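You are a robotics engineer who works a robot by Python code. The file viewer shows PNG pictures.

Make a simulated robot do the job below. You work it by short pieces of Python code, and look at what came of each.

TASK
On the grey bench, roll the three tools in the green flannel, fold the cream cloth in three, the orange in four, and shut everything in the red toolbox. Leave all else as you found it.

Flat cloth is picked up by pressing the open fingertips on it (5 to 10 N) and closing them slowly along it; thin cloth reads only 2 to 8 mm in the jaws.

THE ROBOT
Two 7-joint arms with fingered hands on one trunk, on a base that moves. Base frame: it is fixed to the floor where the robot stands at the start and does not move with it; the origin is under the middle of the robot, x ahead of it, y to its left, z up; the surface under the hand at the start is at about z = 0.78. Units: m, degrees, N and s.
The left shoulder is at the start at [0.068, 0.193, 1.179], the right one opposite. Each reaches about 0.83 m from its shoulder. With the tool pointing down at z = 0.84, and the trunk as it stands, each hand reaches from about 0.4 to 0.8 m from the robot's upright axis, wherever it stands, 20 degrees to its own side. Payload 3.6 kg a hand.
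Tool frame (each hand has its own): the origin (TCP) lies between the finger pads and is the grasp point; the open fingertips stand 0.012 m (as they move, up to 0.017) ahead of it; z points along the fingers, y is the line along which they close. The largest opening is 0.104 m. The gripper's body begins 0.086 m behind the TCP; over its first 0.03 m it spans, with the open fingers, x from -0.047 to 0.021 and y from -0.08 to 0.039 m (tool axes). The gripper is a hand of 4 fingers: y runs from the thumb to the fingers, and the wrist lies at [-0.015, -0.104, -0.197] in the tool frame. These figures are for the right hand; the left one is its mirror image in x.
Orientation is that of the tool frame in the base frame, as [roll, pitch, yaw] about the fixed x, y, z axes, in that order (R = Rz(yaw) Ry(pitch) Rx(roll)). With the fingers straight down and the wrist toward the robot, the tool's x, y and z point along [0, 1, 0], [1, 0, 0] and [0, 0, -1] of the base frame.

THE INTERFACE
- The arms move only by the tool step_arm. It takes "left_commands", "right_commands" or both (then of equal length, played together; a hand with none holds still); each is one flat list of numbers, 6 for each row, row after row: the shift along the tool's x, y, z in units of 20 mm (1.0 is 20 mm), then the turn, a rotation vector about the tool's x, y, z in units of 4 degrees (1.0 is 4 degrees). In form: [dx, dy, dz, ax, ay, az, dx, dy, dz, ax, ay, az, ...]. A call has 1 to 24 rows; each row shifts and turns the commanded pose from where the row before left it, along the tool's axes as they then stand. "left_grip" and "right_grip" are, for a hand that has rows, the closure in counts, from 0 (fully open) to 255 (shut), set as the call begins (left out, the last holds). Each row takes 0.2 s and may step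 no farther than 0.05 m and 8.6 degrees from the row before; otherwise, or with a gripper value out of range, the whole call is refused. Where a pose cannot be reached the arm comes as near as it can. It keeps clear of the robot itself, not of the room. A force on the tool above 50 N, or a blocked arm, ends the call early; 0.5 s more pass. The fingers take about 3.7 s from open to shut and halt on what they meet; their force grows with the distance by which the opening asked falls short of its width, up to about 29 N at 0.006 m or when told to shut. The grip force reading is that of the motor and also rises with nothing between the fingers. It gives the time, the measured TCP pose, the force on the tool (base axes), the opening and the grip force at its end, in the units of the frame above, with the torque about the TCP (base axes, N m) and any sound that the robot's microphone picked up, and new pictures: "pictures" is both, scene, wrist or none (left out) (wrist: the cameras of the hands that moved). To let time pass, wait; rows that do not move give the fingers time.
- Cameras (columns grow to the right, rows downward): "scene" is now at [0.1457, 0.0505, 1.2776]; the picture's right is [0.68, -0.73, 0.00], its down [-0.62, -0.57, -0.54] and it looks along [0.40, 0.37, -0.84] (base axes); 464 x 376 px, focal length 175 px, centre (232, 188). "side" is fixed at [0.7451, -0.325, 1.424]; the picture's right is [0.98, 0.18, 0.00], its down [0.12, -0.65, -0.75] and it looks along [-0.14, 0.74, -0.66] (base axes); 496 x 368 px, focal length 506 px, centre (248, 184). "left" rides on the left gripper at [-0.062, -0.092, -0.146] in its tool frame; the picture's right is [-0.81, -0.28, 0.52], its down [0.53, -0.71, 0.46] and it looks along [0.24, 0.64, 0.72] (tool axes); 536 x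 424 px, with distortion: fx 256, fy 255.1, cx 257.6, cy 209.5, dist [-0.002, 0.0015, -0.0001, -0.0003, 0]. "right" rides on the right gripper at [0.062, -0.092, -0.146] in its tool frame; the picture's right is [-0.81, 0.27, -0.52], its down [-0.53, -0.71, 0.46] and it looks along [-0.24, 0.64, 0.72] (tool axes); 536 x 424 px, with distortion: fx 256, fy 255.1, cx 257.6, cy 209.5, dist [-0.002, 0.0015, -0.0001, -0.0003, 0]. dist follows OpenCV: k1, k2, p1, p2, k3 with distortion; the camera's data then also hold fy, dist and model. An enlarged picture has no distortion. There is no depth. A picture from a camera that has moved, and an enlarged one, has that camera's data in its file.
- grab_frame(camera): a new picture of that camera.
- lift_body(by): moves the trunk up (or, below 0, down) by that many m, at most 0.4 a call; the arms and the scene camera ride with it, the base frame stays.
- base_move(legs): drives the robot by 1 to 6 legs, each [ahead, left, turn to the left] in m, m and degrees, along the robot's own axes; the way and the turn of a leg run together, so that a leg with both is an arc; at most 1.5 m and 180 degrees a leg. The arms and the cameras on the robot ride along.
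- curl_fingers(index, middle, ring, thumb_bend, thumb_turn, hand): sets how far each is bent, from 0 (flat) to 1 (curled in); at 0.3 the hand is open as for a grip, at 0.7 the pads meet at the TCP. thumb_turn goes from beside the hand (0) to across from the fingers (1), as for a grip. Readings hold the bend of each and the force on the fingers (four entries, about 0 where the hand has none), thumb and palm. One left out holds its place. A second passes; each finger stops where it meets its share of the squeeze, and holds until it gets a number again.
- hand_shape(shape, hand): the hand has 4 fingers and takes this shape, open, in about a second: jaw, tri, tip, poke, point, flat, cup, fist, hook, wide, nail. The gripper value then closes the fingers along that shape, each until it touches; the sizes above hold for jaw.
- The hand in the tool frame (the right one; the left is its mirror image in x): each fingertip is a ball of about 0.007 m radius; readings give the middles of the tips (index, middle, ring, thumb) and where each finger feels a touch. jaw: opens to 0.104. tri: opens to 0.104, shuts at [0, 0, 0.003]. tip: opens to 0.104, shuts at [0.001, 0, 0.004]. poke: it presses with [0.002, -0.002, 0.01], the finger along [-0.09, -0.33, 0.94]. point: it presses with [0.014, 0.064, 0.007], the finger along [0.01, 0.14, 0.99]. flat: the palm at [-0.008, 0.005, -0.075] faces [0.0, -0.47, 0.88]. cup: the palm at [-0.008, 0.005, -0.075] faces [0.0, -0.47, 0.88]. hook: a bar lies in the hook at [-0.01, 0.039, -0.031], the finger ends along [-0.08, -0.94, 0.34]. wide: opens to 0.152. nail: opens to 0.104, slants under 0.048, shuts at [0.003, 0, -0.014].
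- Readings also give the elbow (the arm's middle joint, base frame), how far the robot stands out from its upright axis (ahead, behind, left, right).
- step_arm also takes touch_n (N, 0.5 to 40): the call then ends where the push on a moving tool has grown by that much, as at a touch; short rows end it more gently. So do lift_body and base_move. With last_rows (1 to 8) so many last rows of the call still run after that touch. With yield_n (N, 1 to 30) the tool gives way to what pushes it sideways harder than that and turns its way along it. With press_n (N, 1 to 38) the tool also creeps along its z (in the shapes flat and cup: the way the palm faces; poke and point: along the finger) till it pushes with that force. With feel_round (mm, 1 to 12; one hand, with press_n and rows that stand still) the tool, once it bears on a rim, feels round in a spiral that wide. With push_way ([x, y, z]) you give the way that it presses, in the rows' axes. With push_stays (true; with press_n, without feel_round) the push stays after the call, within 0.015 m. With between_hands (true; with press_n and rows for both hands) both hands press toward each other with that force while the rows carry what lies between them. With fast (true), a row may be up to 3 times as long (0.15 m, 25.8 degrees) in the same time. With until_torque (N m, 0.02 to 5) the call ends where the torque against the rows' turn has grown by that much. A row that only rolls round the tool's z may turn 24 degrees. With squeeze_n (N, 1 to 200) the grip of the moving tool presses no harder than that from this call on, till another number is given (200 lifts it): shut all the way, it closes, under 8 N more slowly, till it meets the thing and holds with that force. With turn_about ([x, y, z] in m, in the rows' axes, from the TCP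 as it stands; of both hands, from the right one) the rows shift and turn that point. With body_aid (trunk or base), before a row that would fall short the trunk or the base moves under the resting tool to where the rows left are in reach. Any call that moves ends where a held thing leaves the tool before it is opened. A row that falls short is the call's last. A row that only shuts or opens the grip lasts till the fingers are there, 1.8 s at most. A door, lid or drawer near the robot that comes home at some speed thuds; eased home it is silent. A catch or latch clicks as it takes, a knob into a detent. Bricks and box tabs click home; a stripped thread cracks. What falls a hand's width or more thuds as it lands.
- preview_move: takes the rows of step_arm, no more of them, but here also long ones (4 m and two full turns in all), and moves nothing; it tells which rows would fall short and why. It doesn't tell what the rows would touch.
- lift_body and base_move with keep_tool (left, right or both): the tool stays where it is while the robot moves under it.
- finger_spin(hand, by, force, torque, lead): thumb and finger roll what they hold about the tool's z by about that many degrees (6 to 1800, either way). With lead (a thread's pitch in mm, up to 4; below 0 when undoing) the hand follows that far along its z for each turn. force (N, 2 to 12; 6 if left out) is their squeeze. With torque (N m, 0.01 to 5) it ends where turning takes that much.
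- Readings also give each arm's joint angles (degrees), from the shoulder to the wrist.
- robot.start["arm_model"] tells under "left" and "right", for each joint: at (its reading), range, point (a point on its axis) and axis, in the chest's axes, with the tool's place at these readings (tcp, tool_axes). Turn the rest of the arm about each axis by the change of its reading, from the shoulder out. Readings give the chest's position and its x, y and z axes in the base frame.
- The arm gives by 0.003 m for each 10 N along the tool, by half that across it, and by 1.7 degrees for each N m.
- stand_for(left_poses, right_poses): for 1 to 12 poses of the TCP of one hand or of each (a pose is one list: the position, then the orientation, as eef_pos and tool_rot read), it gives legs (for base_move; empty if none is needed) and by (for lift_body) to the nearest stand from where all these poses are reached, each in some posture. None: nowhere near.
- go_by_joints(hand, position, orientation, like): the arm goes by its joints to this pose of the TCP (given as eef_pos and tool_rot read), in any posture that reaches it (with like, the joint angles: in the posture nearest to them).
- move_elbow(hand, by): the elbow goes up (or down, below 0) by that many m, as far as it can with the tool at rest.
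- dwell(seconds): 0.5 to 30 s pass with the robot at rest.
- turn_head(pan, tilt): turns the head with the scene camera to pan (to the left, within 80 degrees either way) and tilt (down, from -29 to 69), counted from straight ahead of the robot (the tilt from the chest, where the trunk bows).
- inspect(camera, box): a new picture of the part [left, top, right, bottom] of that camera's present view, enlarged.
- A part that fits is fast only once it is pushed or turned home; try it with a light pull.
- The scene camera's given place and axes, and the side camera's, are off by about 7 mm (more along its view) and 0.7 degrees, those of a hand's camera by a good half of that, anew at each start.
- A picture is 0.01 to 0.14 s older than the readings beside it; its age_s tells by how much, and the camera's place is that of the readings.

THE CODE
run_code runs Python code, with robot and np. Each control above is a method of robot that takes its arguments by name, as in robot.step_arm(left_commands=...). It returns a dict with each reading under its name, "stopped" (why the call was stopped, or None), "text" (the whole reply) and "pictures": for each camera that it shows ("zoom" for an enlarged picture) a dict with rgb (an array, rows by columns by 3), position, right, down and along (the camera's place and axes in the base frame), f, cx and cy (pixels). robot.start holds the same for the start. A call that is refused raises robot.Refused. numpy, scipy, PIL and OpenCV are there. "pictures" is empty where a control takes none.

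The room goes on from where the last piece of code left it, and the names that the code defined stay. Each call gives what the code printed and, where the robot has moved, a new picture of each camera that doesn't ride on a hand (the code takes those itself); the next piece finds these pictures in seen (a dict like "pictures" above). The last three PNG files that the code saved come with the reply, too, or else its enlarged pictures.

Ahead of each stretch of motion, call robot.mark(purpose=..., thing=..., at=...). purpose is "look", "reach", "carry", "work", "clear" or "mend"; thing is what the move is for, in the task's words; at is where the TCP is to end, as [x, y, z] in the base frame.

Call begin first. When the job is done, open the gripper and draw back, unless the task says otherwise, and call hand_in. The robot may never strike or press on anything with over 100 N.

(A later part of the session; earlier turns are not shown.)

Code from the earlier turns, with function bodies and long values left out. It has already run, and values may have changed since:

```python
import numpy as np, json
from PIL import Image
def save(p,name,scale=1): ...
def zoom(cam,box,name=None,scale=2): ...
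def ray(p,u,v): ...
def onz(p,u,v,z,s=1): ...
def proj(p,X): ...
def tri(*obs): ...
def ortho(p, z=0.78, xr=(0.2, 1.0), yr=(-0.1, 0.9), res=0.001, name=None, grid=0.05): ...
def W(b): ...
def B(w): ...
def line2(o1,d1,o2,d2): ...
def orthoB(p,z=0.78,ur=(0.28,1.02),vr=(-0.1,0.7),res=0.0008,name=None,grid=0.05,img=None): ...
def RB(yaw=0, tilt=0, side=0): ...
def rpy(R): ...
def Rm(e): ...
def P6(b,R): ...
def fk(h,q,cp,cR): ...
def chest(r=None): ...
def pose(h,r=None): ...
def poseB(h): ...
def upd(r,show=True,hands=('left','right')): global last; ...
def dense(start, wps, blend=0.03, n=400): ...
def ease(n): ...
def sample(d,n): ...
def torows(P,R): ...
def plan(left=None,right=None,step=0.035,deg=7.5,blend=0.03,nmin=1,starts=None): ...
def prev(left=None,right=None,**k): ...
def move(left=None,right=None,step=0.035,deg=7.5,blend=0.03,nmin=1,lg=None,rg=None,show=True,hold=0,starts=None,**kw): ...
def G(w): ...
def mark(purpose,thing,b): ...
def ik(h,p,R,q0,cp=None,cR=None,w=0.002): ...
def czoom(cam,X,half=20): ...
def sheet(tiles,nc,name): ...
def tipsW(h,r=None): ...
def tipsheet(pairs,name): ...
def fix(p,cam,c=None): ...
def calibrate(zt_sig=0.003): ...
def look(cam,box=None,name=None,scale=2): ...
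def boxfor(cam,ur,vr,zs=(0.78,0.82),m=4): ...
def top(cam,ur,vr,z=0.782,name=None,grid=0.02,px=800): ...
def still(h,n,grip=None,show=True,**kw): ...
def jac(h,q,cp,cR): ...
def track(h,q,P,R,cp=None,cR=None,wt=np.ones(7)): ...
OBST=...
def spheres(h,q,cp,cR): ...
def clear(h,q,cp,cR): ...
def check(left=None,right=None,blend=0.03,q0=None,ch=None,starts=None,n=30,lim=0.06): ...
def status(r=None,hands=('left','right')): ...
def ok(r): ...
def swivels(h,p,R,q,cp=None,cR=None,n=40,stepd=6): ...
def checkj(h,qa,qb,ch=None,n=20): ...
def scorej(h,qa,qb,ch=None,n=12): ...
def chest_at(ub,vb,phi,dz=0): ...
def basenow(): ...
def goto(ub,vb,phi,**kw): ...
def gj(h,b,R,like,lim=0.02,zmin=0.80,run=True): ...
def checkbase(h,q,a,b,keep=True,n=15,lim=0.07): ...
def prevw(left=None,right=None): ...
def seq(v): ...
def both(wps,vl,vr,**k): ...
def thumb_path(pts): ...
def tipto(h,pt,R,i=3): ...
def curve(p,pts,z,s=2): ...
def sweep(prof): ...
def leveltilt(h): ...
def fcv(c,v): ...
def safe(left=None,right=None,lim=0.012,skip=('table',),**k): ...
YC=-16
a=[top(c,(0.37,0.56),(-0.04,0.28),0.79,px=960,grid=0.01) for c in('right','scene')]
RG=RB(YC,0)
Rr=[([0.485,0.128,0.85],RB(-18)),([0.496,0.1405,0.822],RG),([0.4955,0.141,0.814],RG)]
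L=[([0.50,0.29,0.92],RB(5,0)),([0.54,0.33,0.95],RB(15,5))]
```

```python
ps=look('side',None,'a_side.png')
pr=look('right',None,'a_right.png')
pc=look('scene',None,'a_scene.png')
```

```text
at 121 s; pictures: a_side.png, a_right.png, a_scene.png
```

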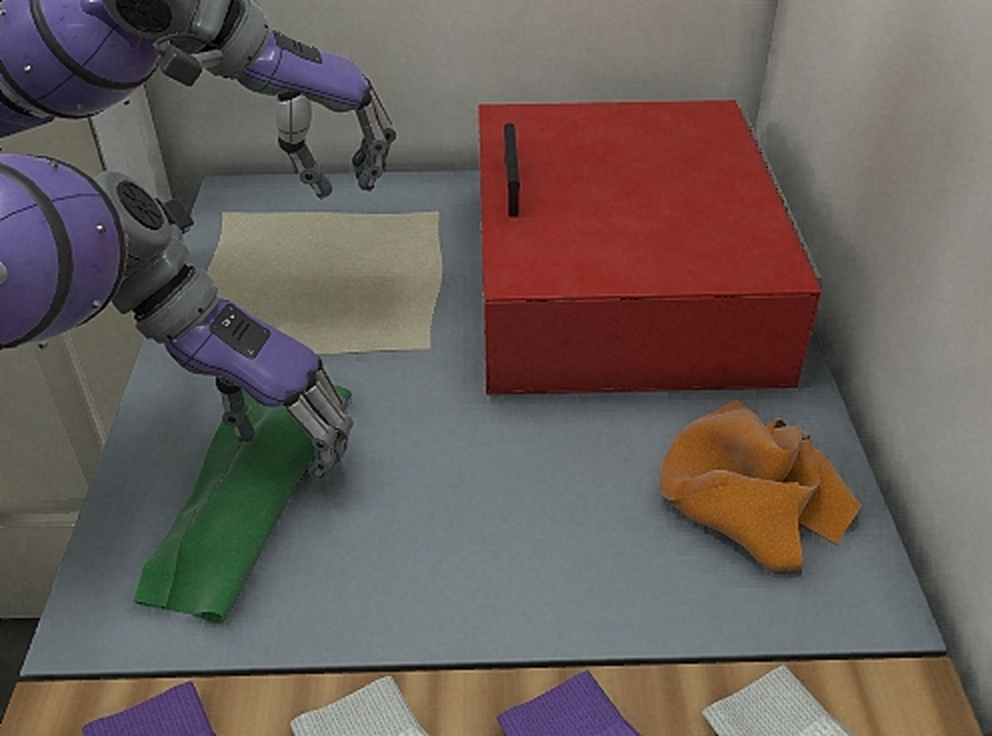

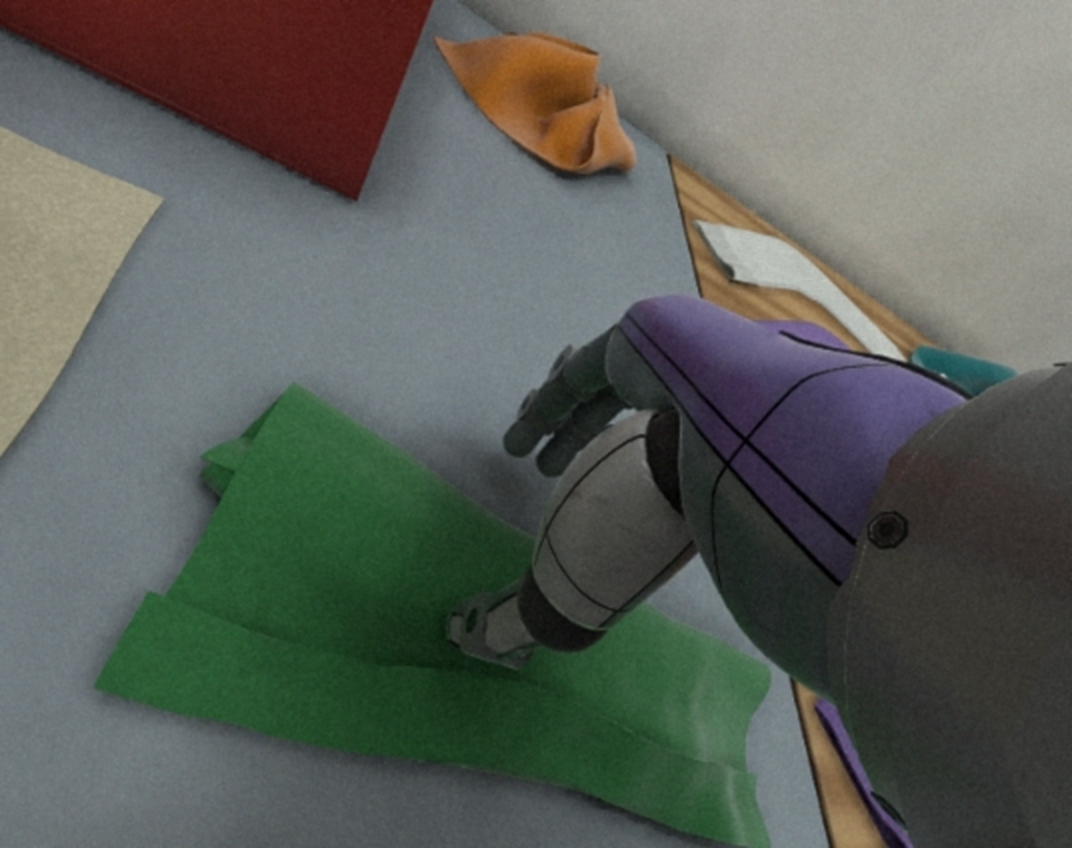

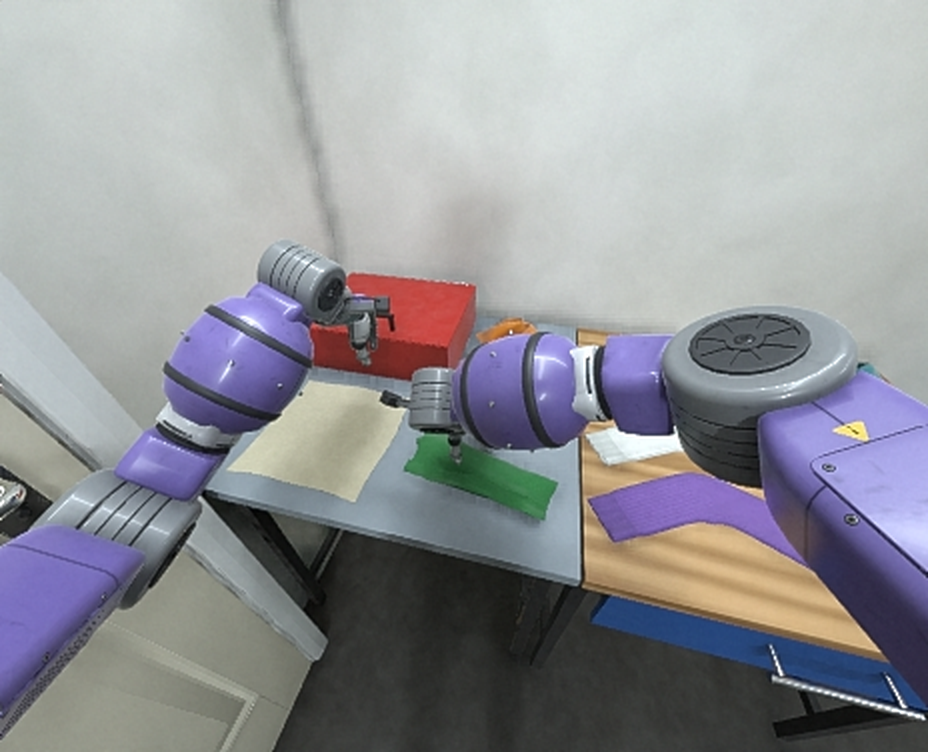

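```python
p1=look('side',[55,255,135,320],'a_end.png')
p2=look('right',[40,180,200,350],'a_end2.png')
top('right',(0.38,0.62),(-0.04,0.26),0.79,'a_top.png')
print(tipsW('right'))
```

```text
[[0.4934 0.2412 0.8103]
 [0.4929 0.2236 0.8104]
 [0.4936 0.2075 0.815 ]
 [0.4191 0.241  0.8119]]
at 121 s; pictures: a_end.png, a_end2.png, a_top.png
```

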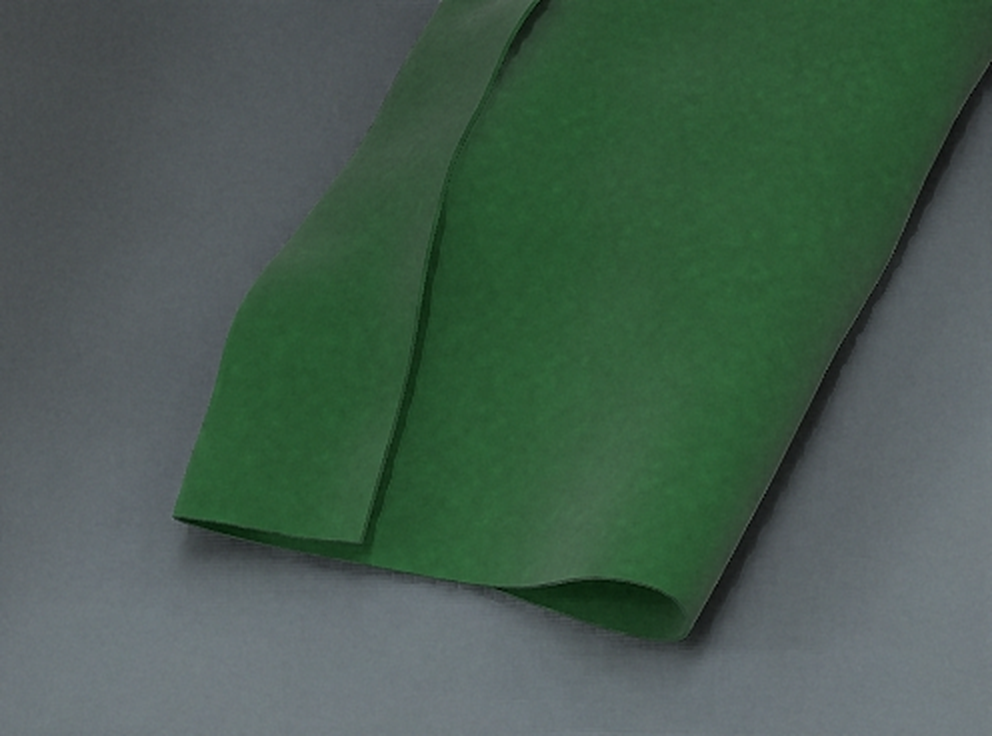

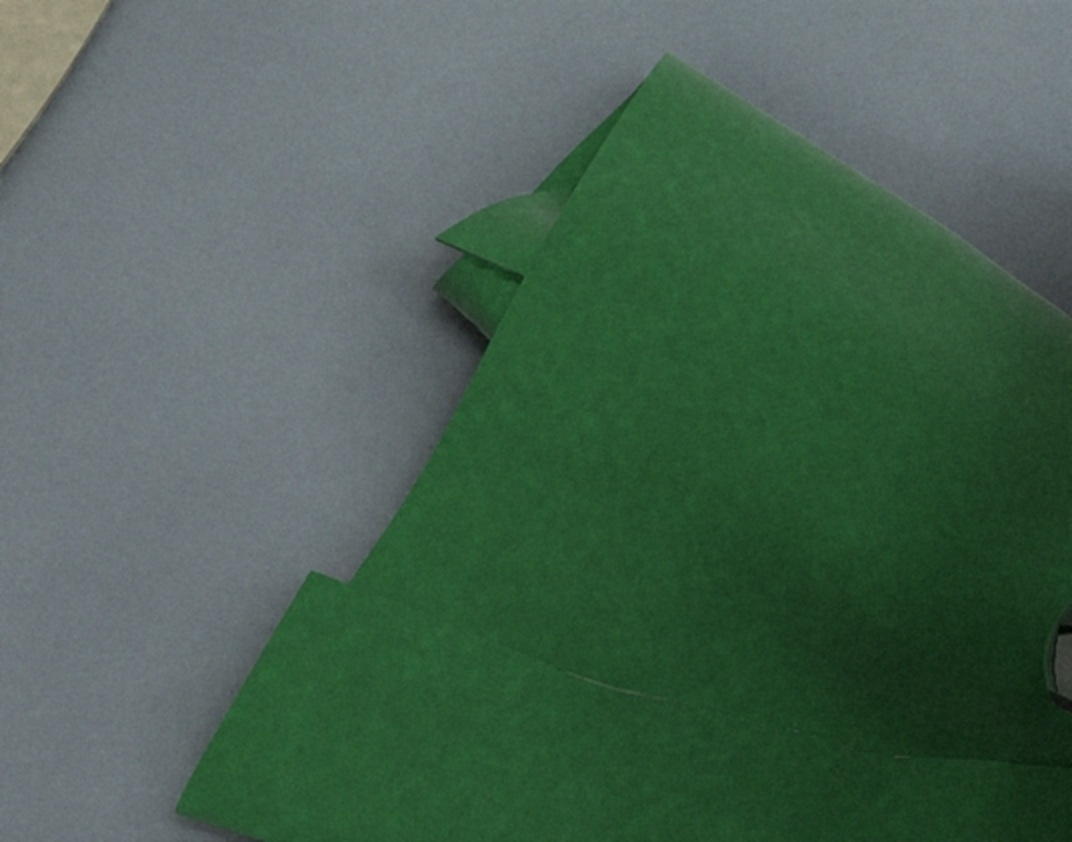

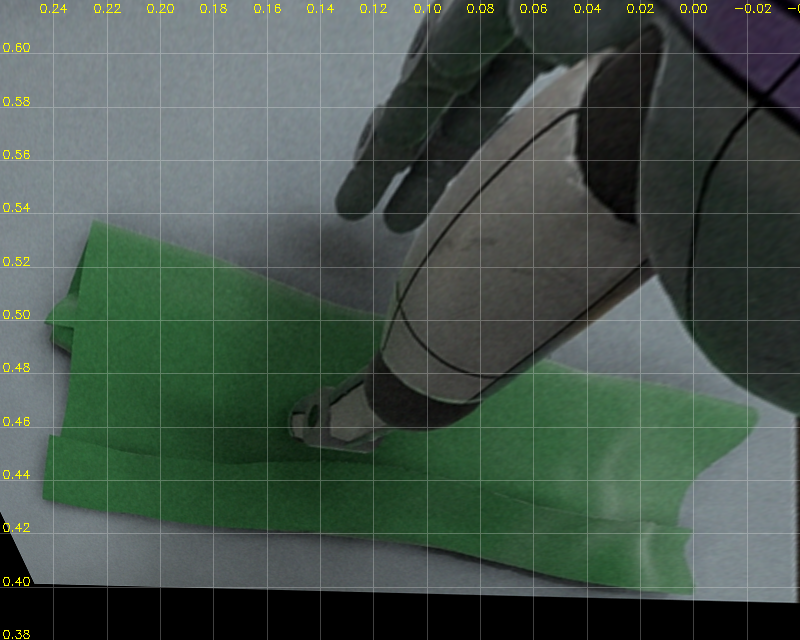

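```python
mark('reach','green flannel roll',[0.491,0.142,0.795])
r=move(right=[([0.491,0.142,0.7948],RG)],step=0.006,touch_n=4)
print(np.round([B(t) for t in tipsW('right')],4))
pr=look('right',[120,170,400,400],'a_right.png')
p1=look('side',[55,170,215,320],'a_end.png')
```

```text
5 rows
t 122.4 stopped: None 
  right B [0.4909 0.142  0.7953] y [ 0.96 -0.27 -0.  ] z [-0.  0. -1.] F [-0.4  0.4  0.9] w 0.0605 gf 0.0 ff [0.0, 0.0, 0.0, 0.0, 0.0, 0.0]
      q [108.7, -1.3, -114.8, 71.0, -129.2, 73.0, -69.3] elbow [ 0.314 -0.093  1.119]
[[0.5273 0.1385 0.7912]
 [0.5233 0.1214 0.7913]
 [0.5207 0.1055 0.7959]
 [0.4544 0.1531 0.793 ]]
at 123 s; pictures: scene, side, a_right.png, a_end.png
```

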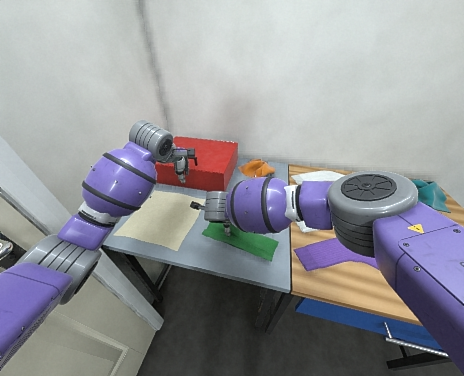

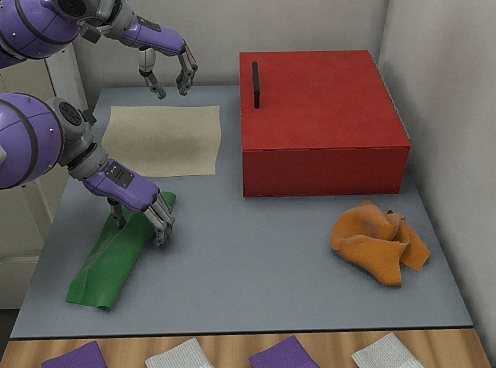

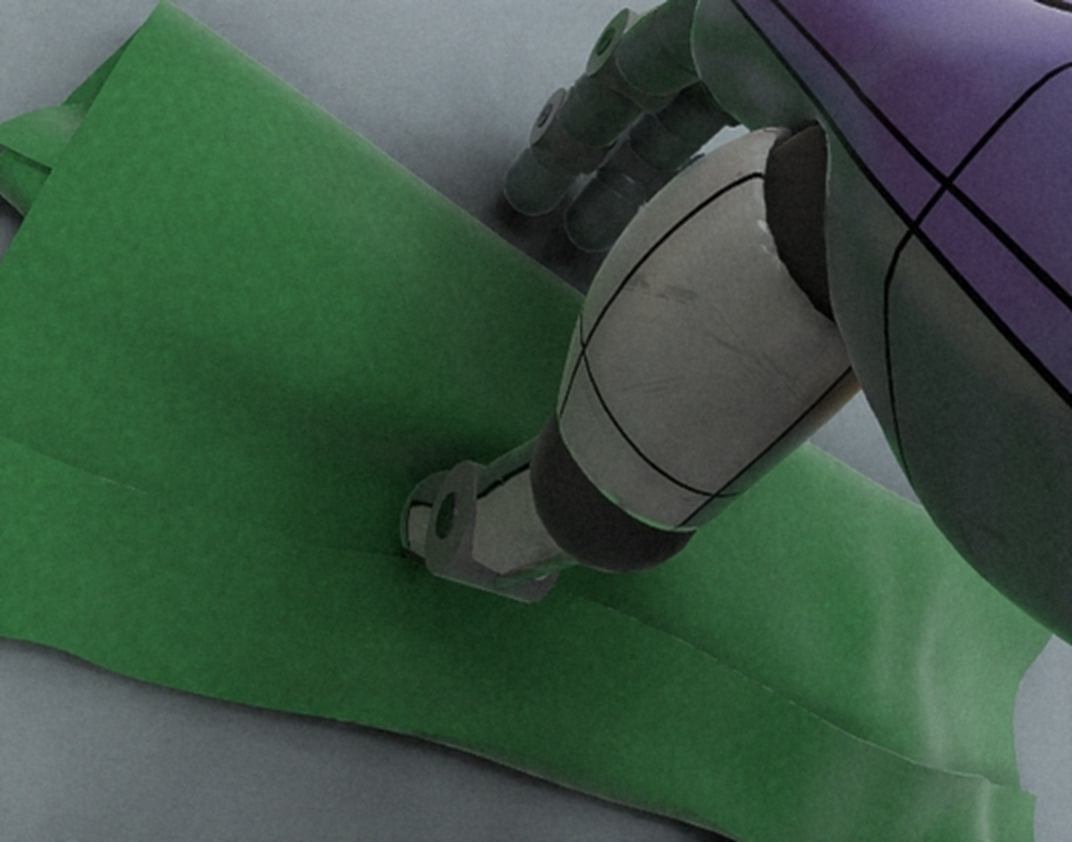

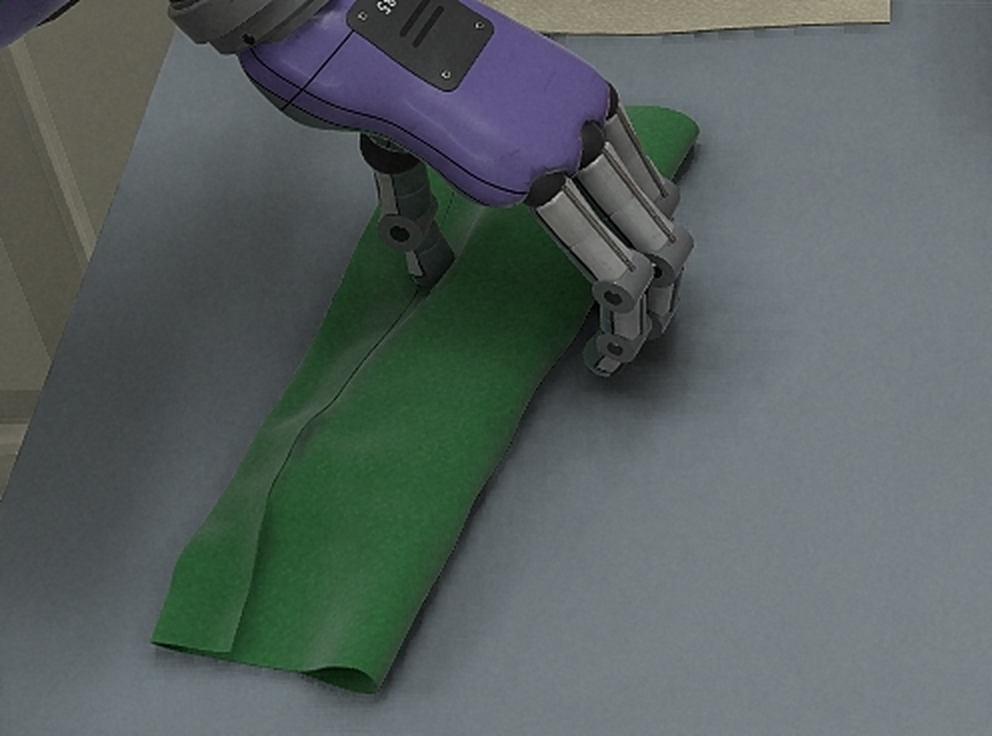

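```python
r=move(right=[([0.4895,0.1424,0.7935],RG)],nmin=2,hold=6,rg=255,squeeze_n=10)
print(np.round([B(t) for t in tipsW('right')],4))
pr=look('right',[60,170,400,400],'a_right.png')
p1=look('side',[55,170,215,320],'a_end.png')
```

```text
8 rows
t 125.4 stopped: None 
  right B [0.4904 0.1416 0.7944] y [ 0.96 -0.28  0.  ] z [ 0. -0. -1.] F [ 0.7 -0.1  3.5] w 0.0371 gf 0.1 ff [0.0, 0.4, 0.1, 0.0, 0.0, 0.0]
      q [108.6, -1.4, -114.9, 70.9, -129.3, 73.2, -68.8] elbow [ 0.313 -0.093  1.118]
[[0.5094 0.1422 0.7902]
 [0.5014 0.1274 0.7892]
 [0.4954 0.1115 0.7935]
 [0.451  0.1538 0.7916]]
at 126 s; pictures: scene, side, a_right.png, a_end.png
```

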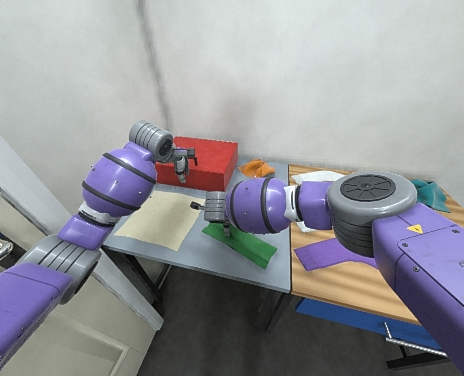

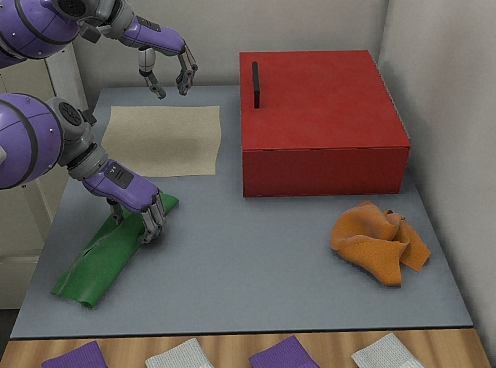

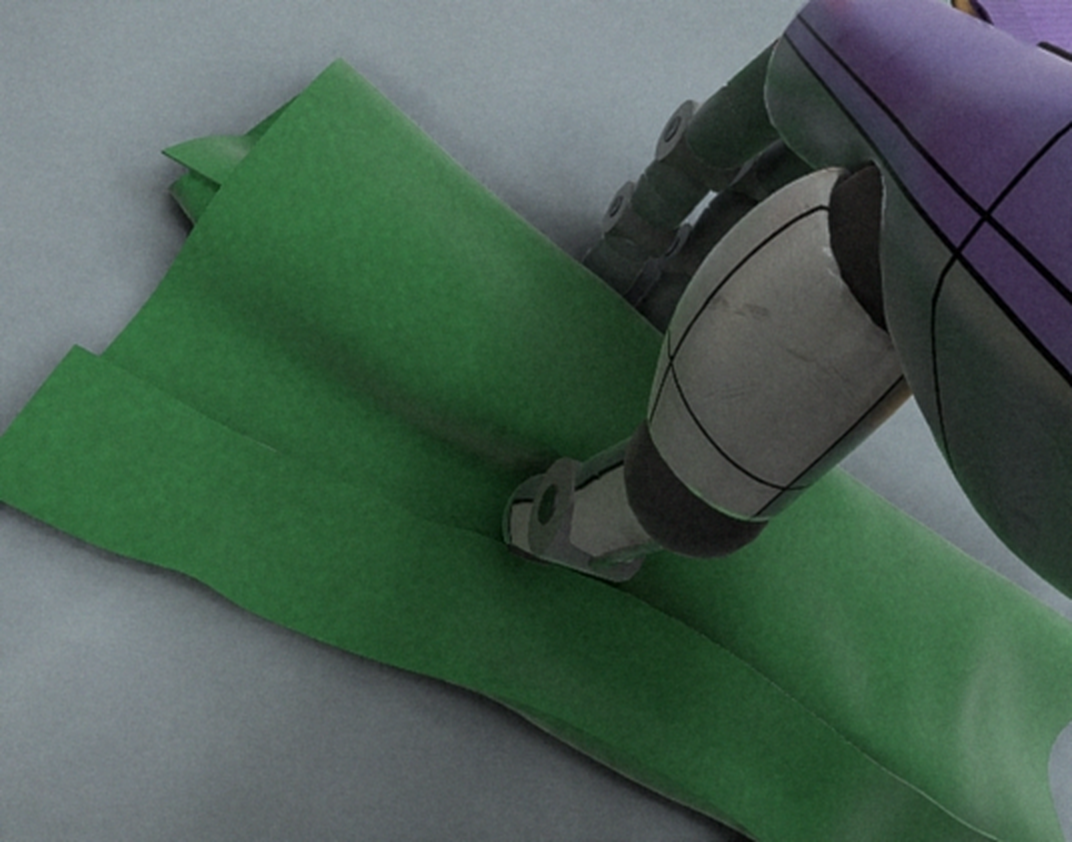

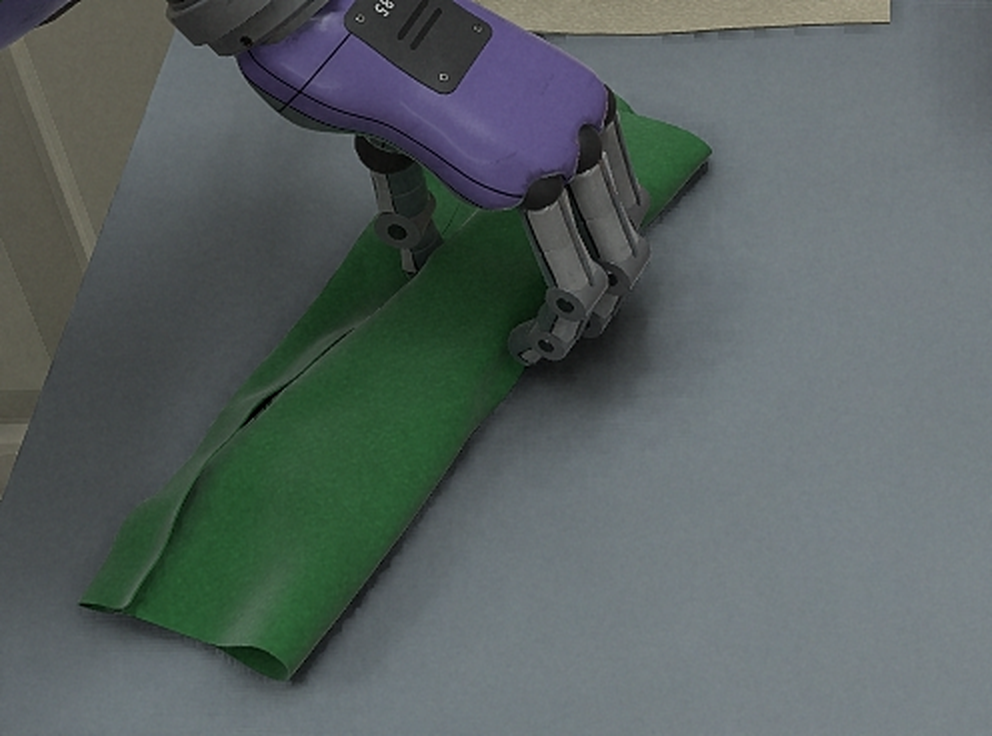

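```python
print(r['text'][:2500])
top('right',(0.36,0.60),(-0.04,0.27),0.79,'a_top.png')
p1=look('side',[95,190,185,260],'a_end.png')
```

```text
t: 125.4
left_eef_pos: [0.463, 0.4312, 0.9496]
left_tool_rot: [175.1, 0.1, 116.7]
left_contact_force: [-0.3, 0.0, 0.3]
left_mean force: [-0.25, -0.15, 0.15]
left_torque: [0.0, -0.02, -0.01]
left_width: 0.0234
left_finger_force: 0.2
left_shape: jaw
left_bend: [0.62, 0.61, 0.61, 0.61, 1.0]
left_finger forces: [0.0, 0.0, 0.1, 0.1, 0.0, 0.0]
left_fingertips: [[-0.0062, 0.0184, 0.0036], [0.011, 0.0181, 0.0036], [0.0276, 0.0183, 0.0001], [0.0005, -0.0191, 0.0037]]
left_joint angles: [72.4, 28.3, -23.8, 92.7, 21.7, -87.0, 29.6]
left_elbow: [0.095, 0.411, 0.999]
right_eef_pos: [0.4523, 0.2365, 0.7944]
right_tool_rot: [179.9, 0.1, 85.2]
right_contact_force: [0.7, 0.0, 3.5]
right_mean force: [0.48, 0.13, 2.47]
right_torque: [-0.04, 0.05, 0.04]
right_width: 0.0371
right_finger_force: 0.1
right_shape: jaw
right_bend: [0.61, 0.63, 0.66, 0.49, 0.99]
right_finger forces: [0.0, 0.4, 0.1, 0.0, 0.0, 0.0]
right_fingertips: [[0.0059, 0.0181, 0.0042], [-0.0105, 0.0146, 0.0052], [-0.0274, 0.0133, 0.001], [0.0007, -0.0412, 0.0027]]
right_touch: [-, [-0.0098, 0.0082, 0.0058], -, -]
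right_joint angles: [108.6, -1.4, -114.9, 70.9, -129.3, 73.2, -68.8]
right_elbow: [0.325, -0.029, 1.118]
right joints allow a turn about the tool's z of: [40.0, -70.0]
trunk travel left (down, up): [-0.41, 0.126]
robot x, y, heading: [-0.0761, 0.0124, 17.4]
stands out: [0.7, 0.26, 0.4, 0.26]
chest position: [-0.0309, 0.0259, 1.1869]
chest axes: [[0.8477, 0.2652, -0.4594], [-0.2985, 0.9544, 0.0], [0.4385, 0.1371, 0.8882]]
head pan, tilt: [8.0, 40.0]
stops so far: 1
at 130 s; pictures: a_top.png, a_end.png
```

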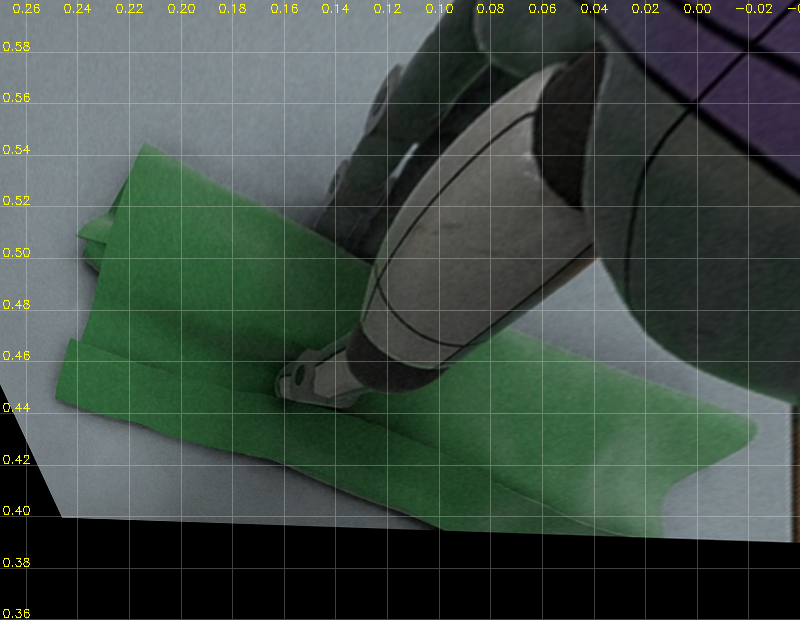

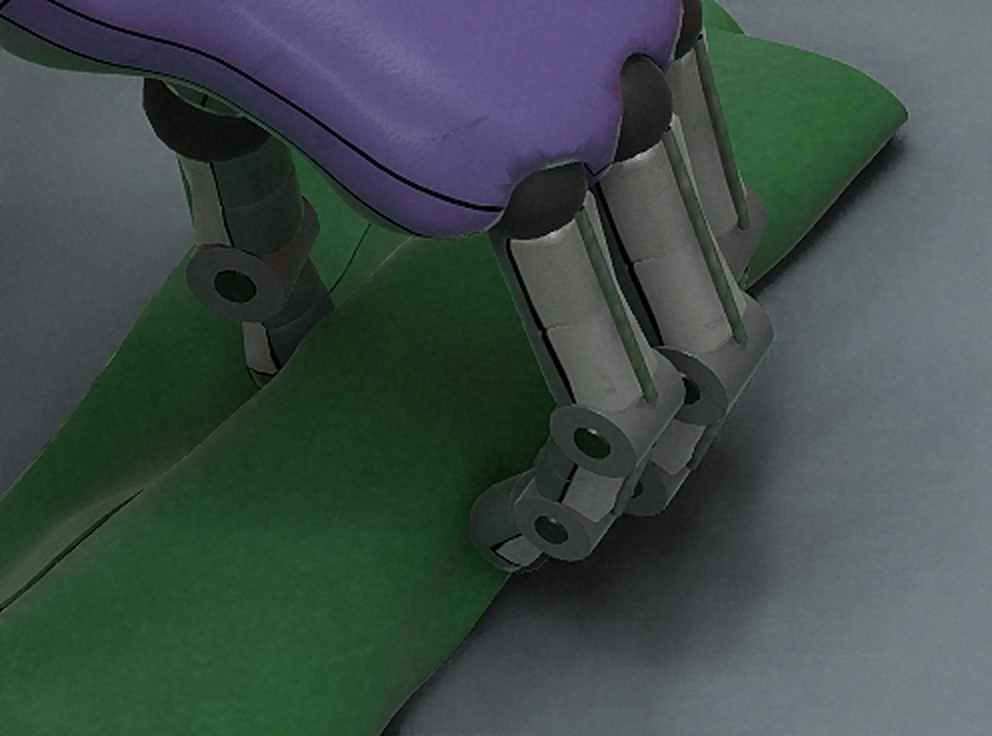

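```python
r=upd(robot.dwell(seconds=0.5),True,('right',))
for k in ('right_bend','right_fingertips','right_touch','right_finger forces','right_mean force','right_torque'): print(k,r[k])
```

```text
t 134.1 stopped: None 
  right B [0.4903 0.1416 0.7948] y [ 0.96 -0.28  0.  ] z [ 0. -0. -1.] F [ 0.7 -0.2  4.6] w 0.0328 gf 9.6 ff [0.6, 0.7, 0.4, 0.0, 0.3, 0.0]
      q [108.7, -1.4, -114.8, 70.9, -129.2, 73.2, -68.9] elbow [ 0.314 -0.093  1.119]
right_bend [0.61, 0.64, 0.67, 0.51, 0.99]
right_fingertips [[0.0059, 0.0177, 0.0054], [-0.0111, 0.0139, 0.0053], [-0.0271, 0.0106, -0.0003], [0.0021, -0.0396, 0.0031]]
right_touch [[0.007, 0.0119, 0.0038], [-0.0089, 0.0082, 0.0045], None, None]
right_finger forces [0.6, 0.7, 0.4, 0.0, 0.3, 0.0]
right_mean force [0.71, -0.2, 4.62]
right_torque [-0.03, 0.1, 0.0]
at 134 s; pictures: scene, side
```

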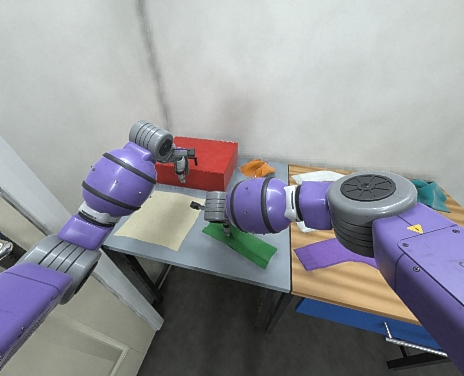

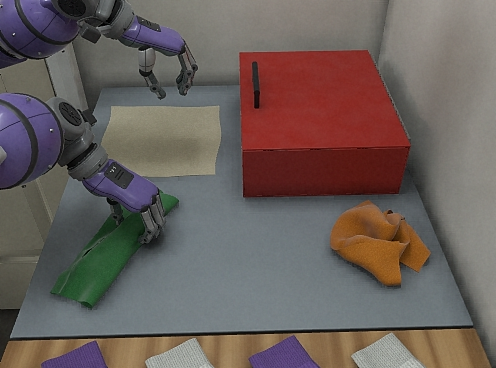

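```python
mark('work','green flannel roll',[0.49,0.142,0.86])
r=move(right=[([0.4903,0.1416,0.825],RG)],step=0.006,hold=2)
for k in ('right_fingertips','right_mean force','right_torque'): print(k,r.get(k))
pr=look('right',[40,150,400,420],'a_right.png')
p1=look('side',[40,160,210,320],'a_end.png')
```

```text
10 rows
t 136.2 stopped: None 
  right B [0.4898 0.1421 0.8235] y [ 0.96 -0.27  0.  ] z [ 0.  0. -1.] F [ 0.   0.2 -0.8] w 0.0296 gf 10.3 ff [5.1, 5.9, 0.0, 0.1, 0.2, 0.0]
      q [112.0, 0.1, -113.3, 75.0, -127.5, 75.4, -69.4] elbow [ 0.317 -0.1    1.137]
right_fingertips [[0.0052, 0.0165, 0.0044], [-0.0119, 0.0146, 0.0061], [-0.0288, 0.0084, -0.0015], [0.001, -0.0391, 0.0032]]
right_mean force [-0.07, 0.17, -0.58]
right_torque [0.0, -0.01, -0.01]
at 136 s; pictures: scene, side, a_right.png, a_end.png
```

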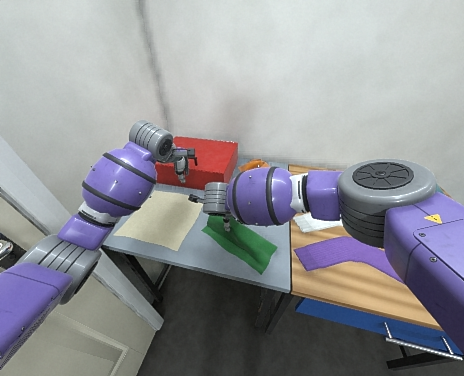

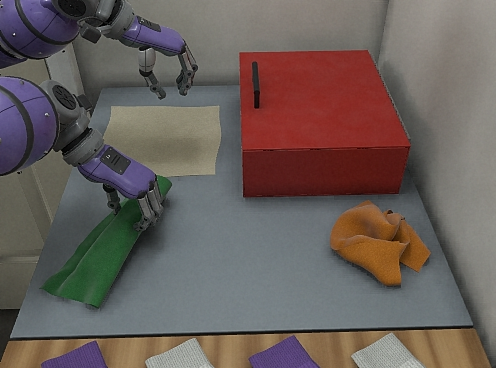

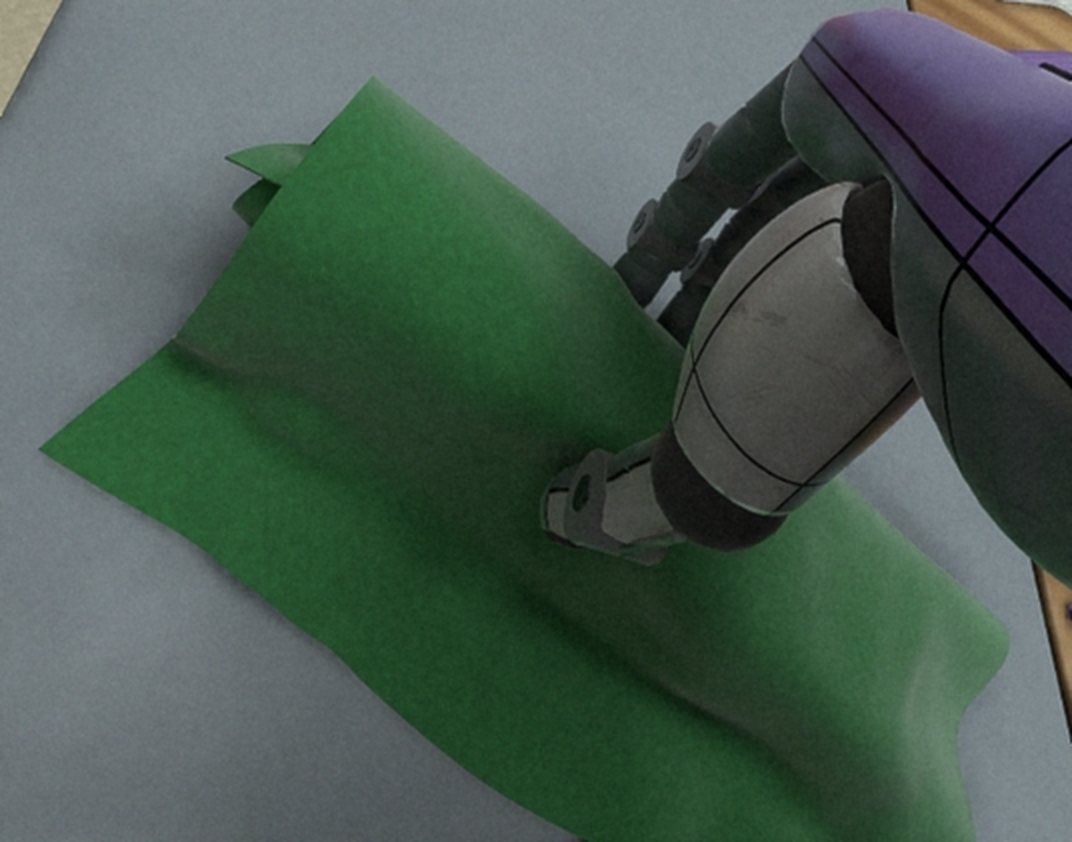

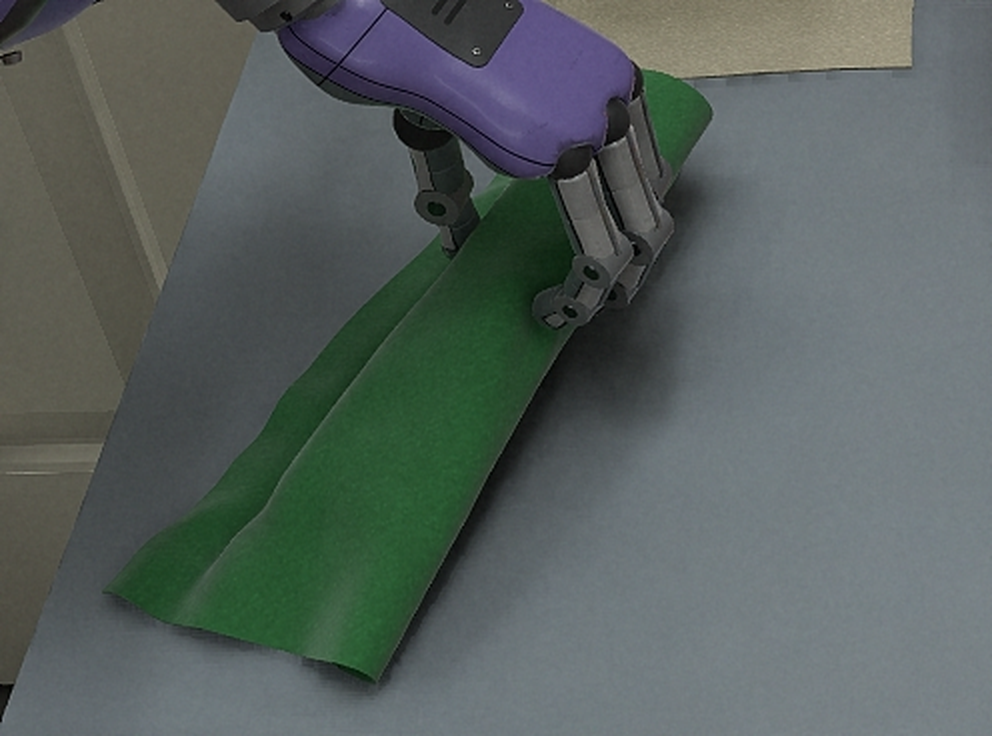

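```python
pl=look('left',None,'a_left.png')
pc=look('scene',[185,195,295,285],'a_scene.png')
```

```text
at 136 s; pictures: a_left.png, a_scene.png
```

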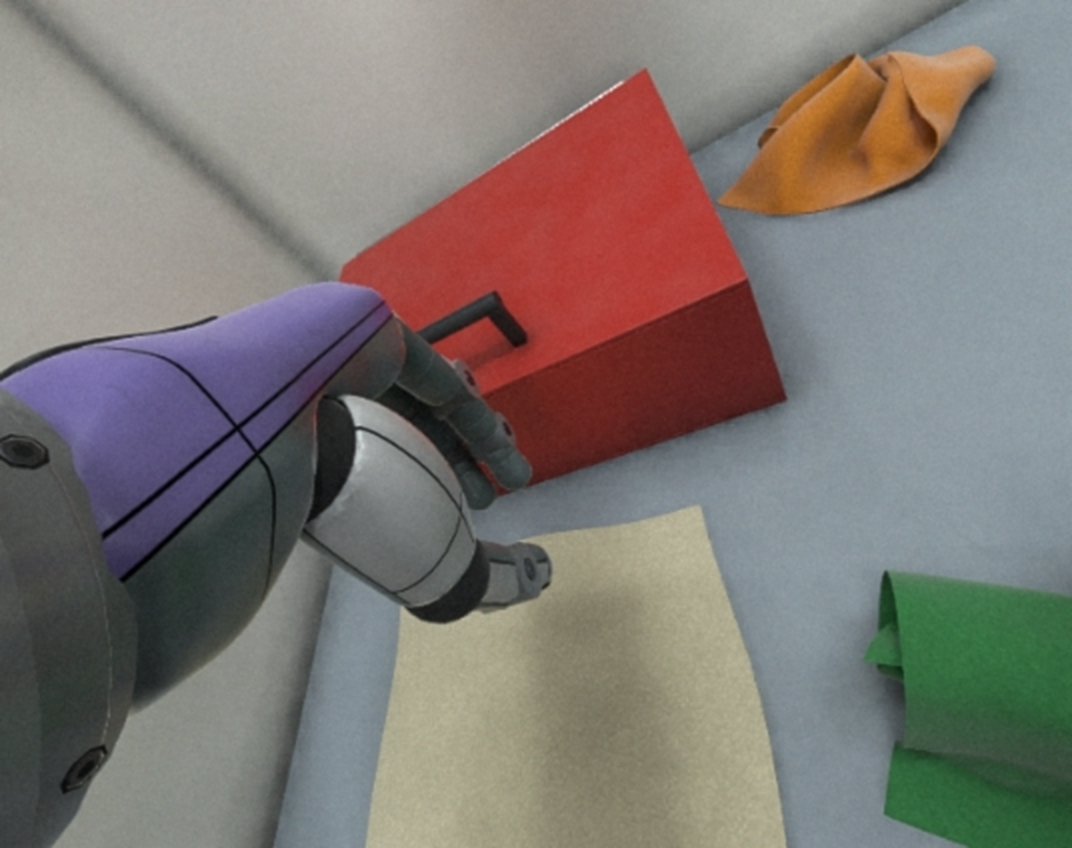

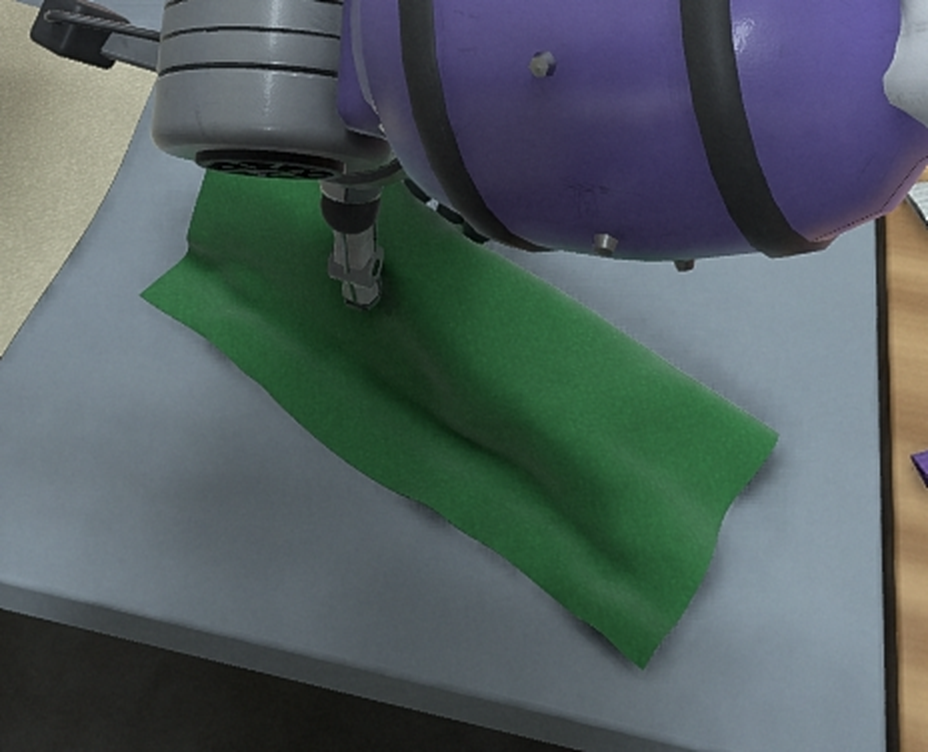

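```python
def T(*obs):
    X,e=tri(*[(p,u,v,2) for p,u,v in obs]); return np.round(B(X),4),e
print('L far corner',T((pr,375,78),(pl,887,572)))
print('L inner corner',T((pr,226,158),(pl,866,658)))
print('L tail corner',T((pr,40,450),(pl,885,815),(pc,141,295)))
print('L tail kink',T((pr,172,342),(pl,893,745),(pc,188,254)))
print('R far corner',T((pr,1008,650),(p1,378,682),(pc,778,437)))
print('R tail corner',T((p1,104,592),(pc,643,668)))
pl2=look('left',[400,260,536,424],'a_left.png')
```

```text
L far corner (array([0.5352, 0.2202, 0.8274]), [0.0009, 0.0009])
L inner corner (array([0.5045, 0.2409, 0.8249]), [0.0001, 0.0001])
L tail corner (array([0.4548, 0.2546, 0.7803]), [0.0006, 0.0013, 0.001])
L tail kink (array([0.4791, 0.2413, 0.783 ]), [0.0018, 0.0024, 0.0006])
R far corner (array([ 0.4436, -0.0169,  0.789 ]), [0.0065, 0.0053, 0.0016])
R tail corner (array([0.3473, 0.025 , 0.7827]), [0.0002, 0.0002])
at 136 s; pictures: a_left.png
```

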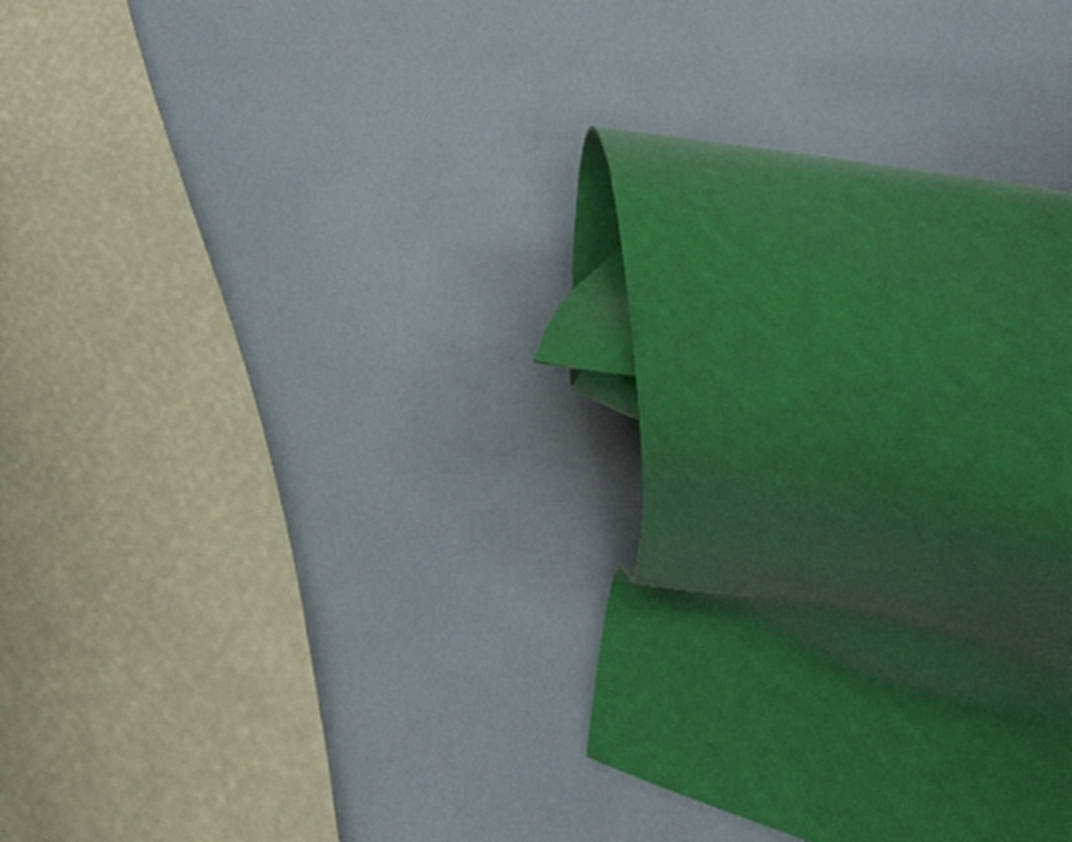

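```python
RG2=RB(-6,0,-6)
wp=[([0.535,0.14,0.862],RB(-11,0,-4)),([0.575,0.137,0.888],RG2)]
check(right=wp)
mark('work','green flannel roll',[0.575,0.137,0.888])
r=safe(right=wp,step=0.012,hold=2)
for k in ('right_fingertips','right_mean force','right_torque'): print(k,r.get(k))
pr=look('right',[40,150,440,424],'a_right.png')
p1=look('side',[70,130,250,320],'a_end.png')
pl=look('left',None,'a_left.png')
```

```text
right end q [ 116.   -4. -110.   53. -118.   68. -101.] elbow [ 0.315 -0.078  1.162] margins [54. 19. 34. 51. 37. 40. 71.] {}
14 rows
t 139.3 stopped: None 
  right B [0.5745 0.1371 0.8873] y [ 0.99 -0.11  0.  ] z [-0.01 -0.1  -0.99] F [-0.2  0.2 -0.7] w 0.0296 gf 10.3 ff [5.1, 6.1, 0.0, 0.0, 0.0, 0.1]
      q [110.9, -2.7, -98.8, 53.3, -128.2, 73.4, -103.8] elbow [ 0.315 -0.083  1.138]
right_fingertips [[0.0052, 0.0165, 0.0044], [-0.0119, 0.0146, 0.0061], [-0.0288, 0.0084, -0.0015], [0.001, -0.0391, 0.0032]]
right_mean force [-0.18, 0.23, -0.48]
right_torque [0.01, -0.01, -0.01]
at 140 s; pictures: scene, side, a_right.png, a_end.png, a_left.png
```

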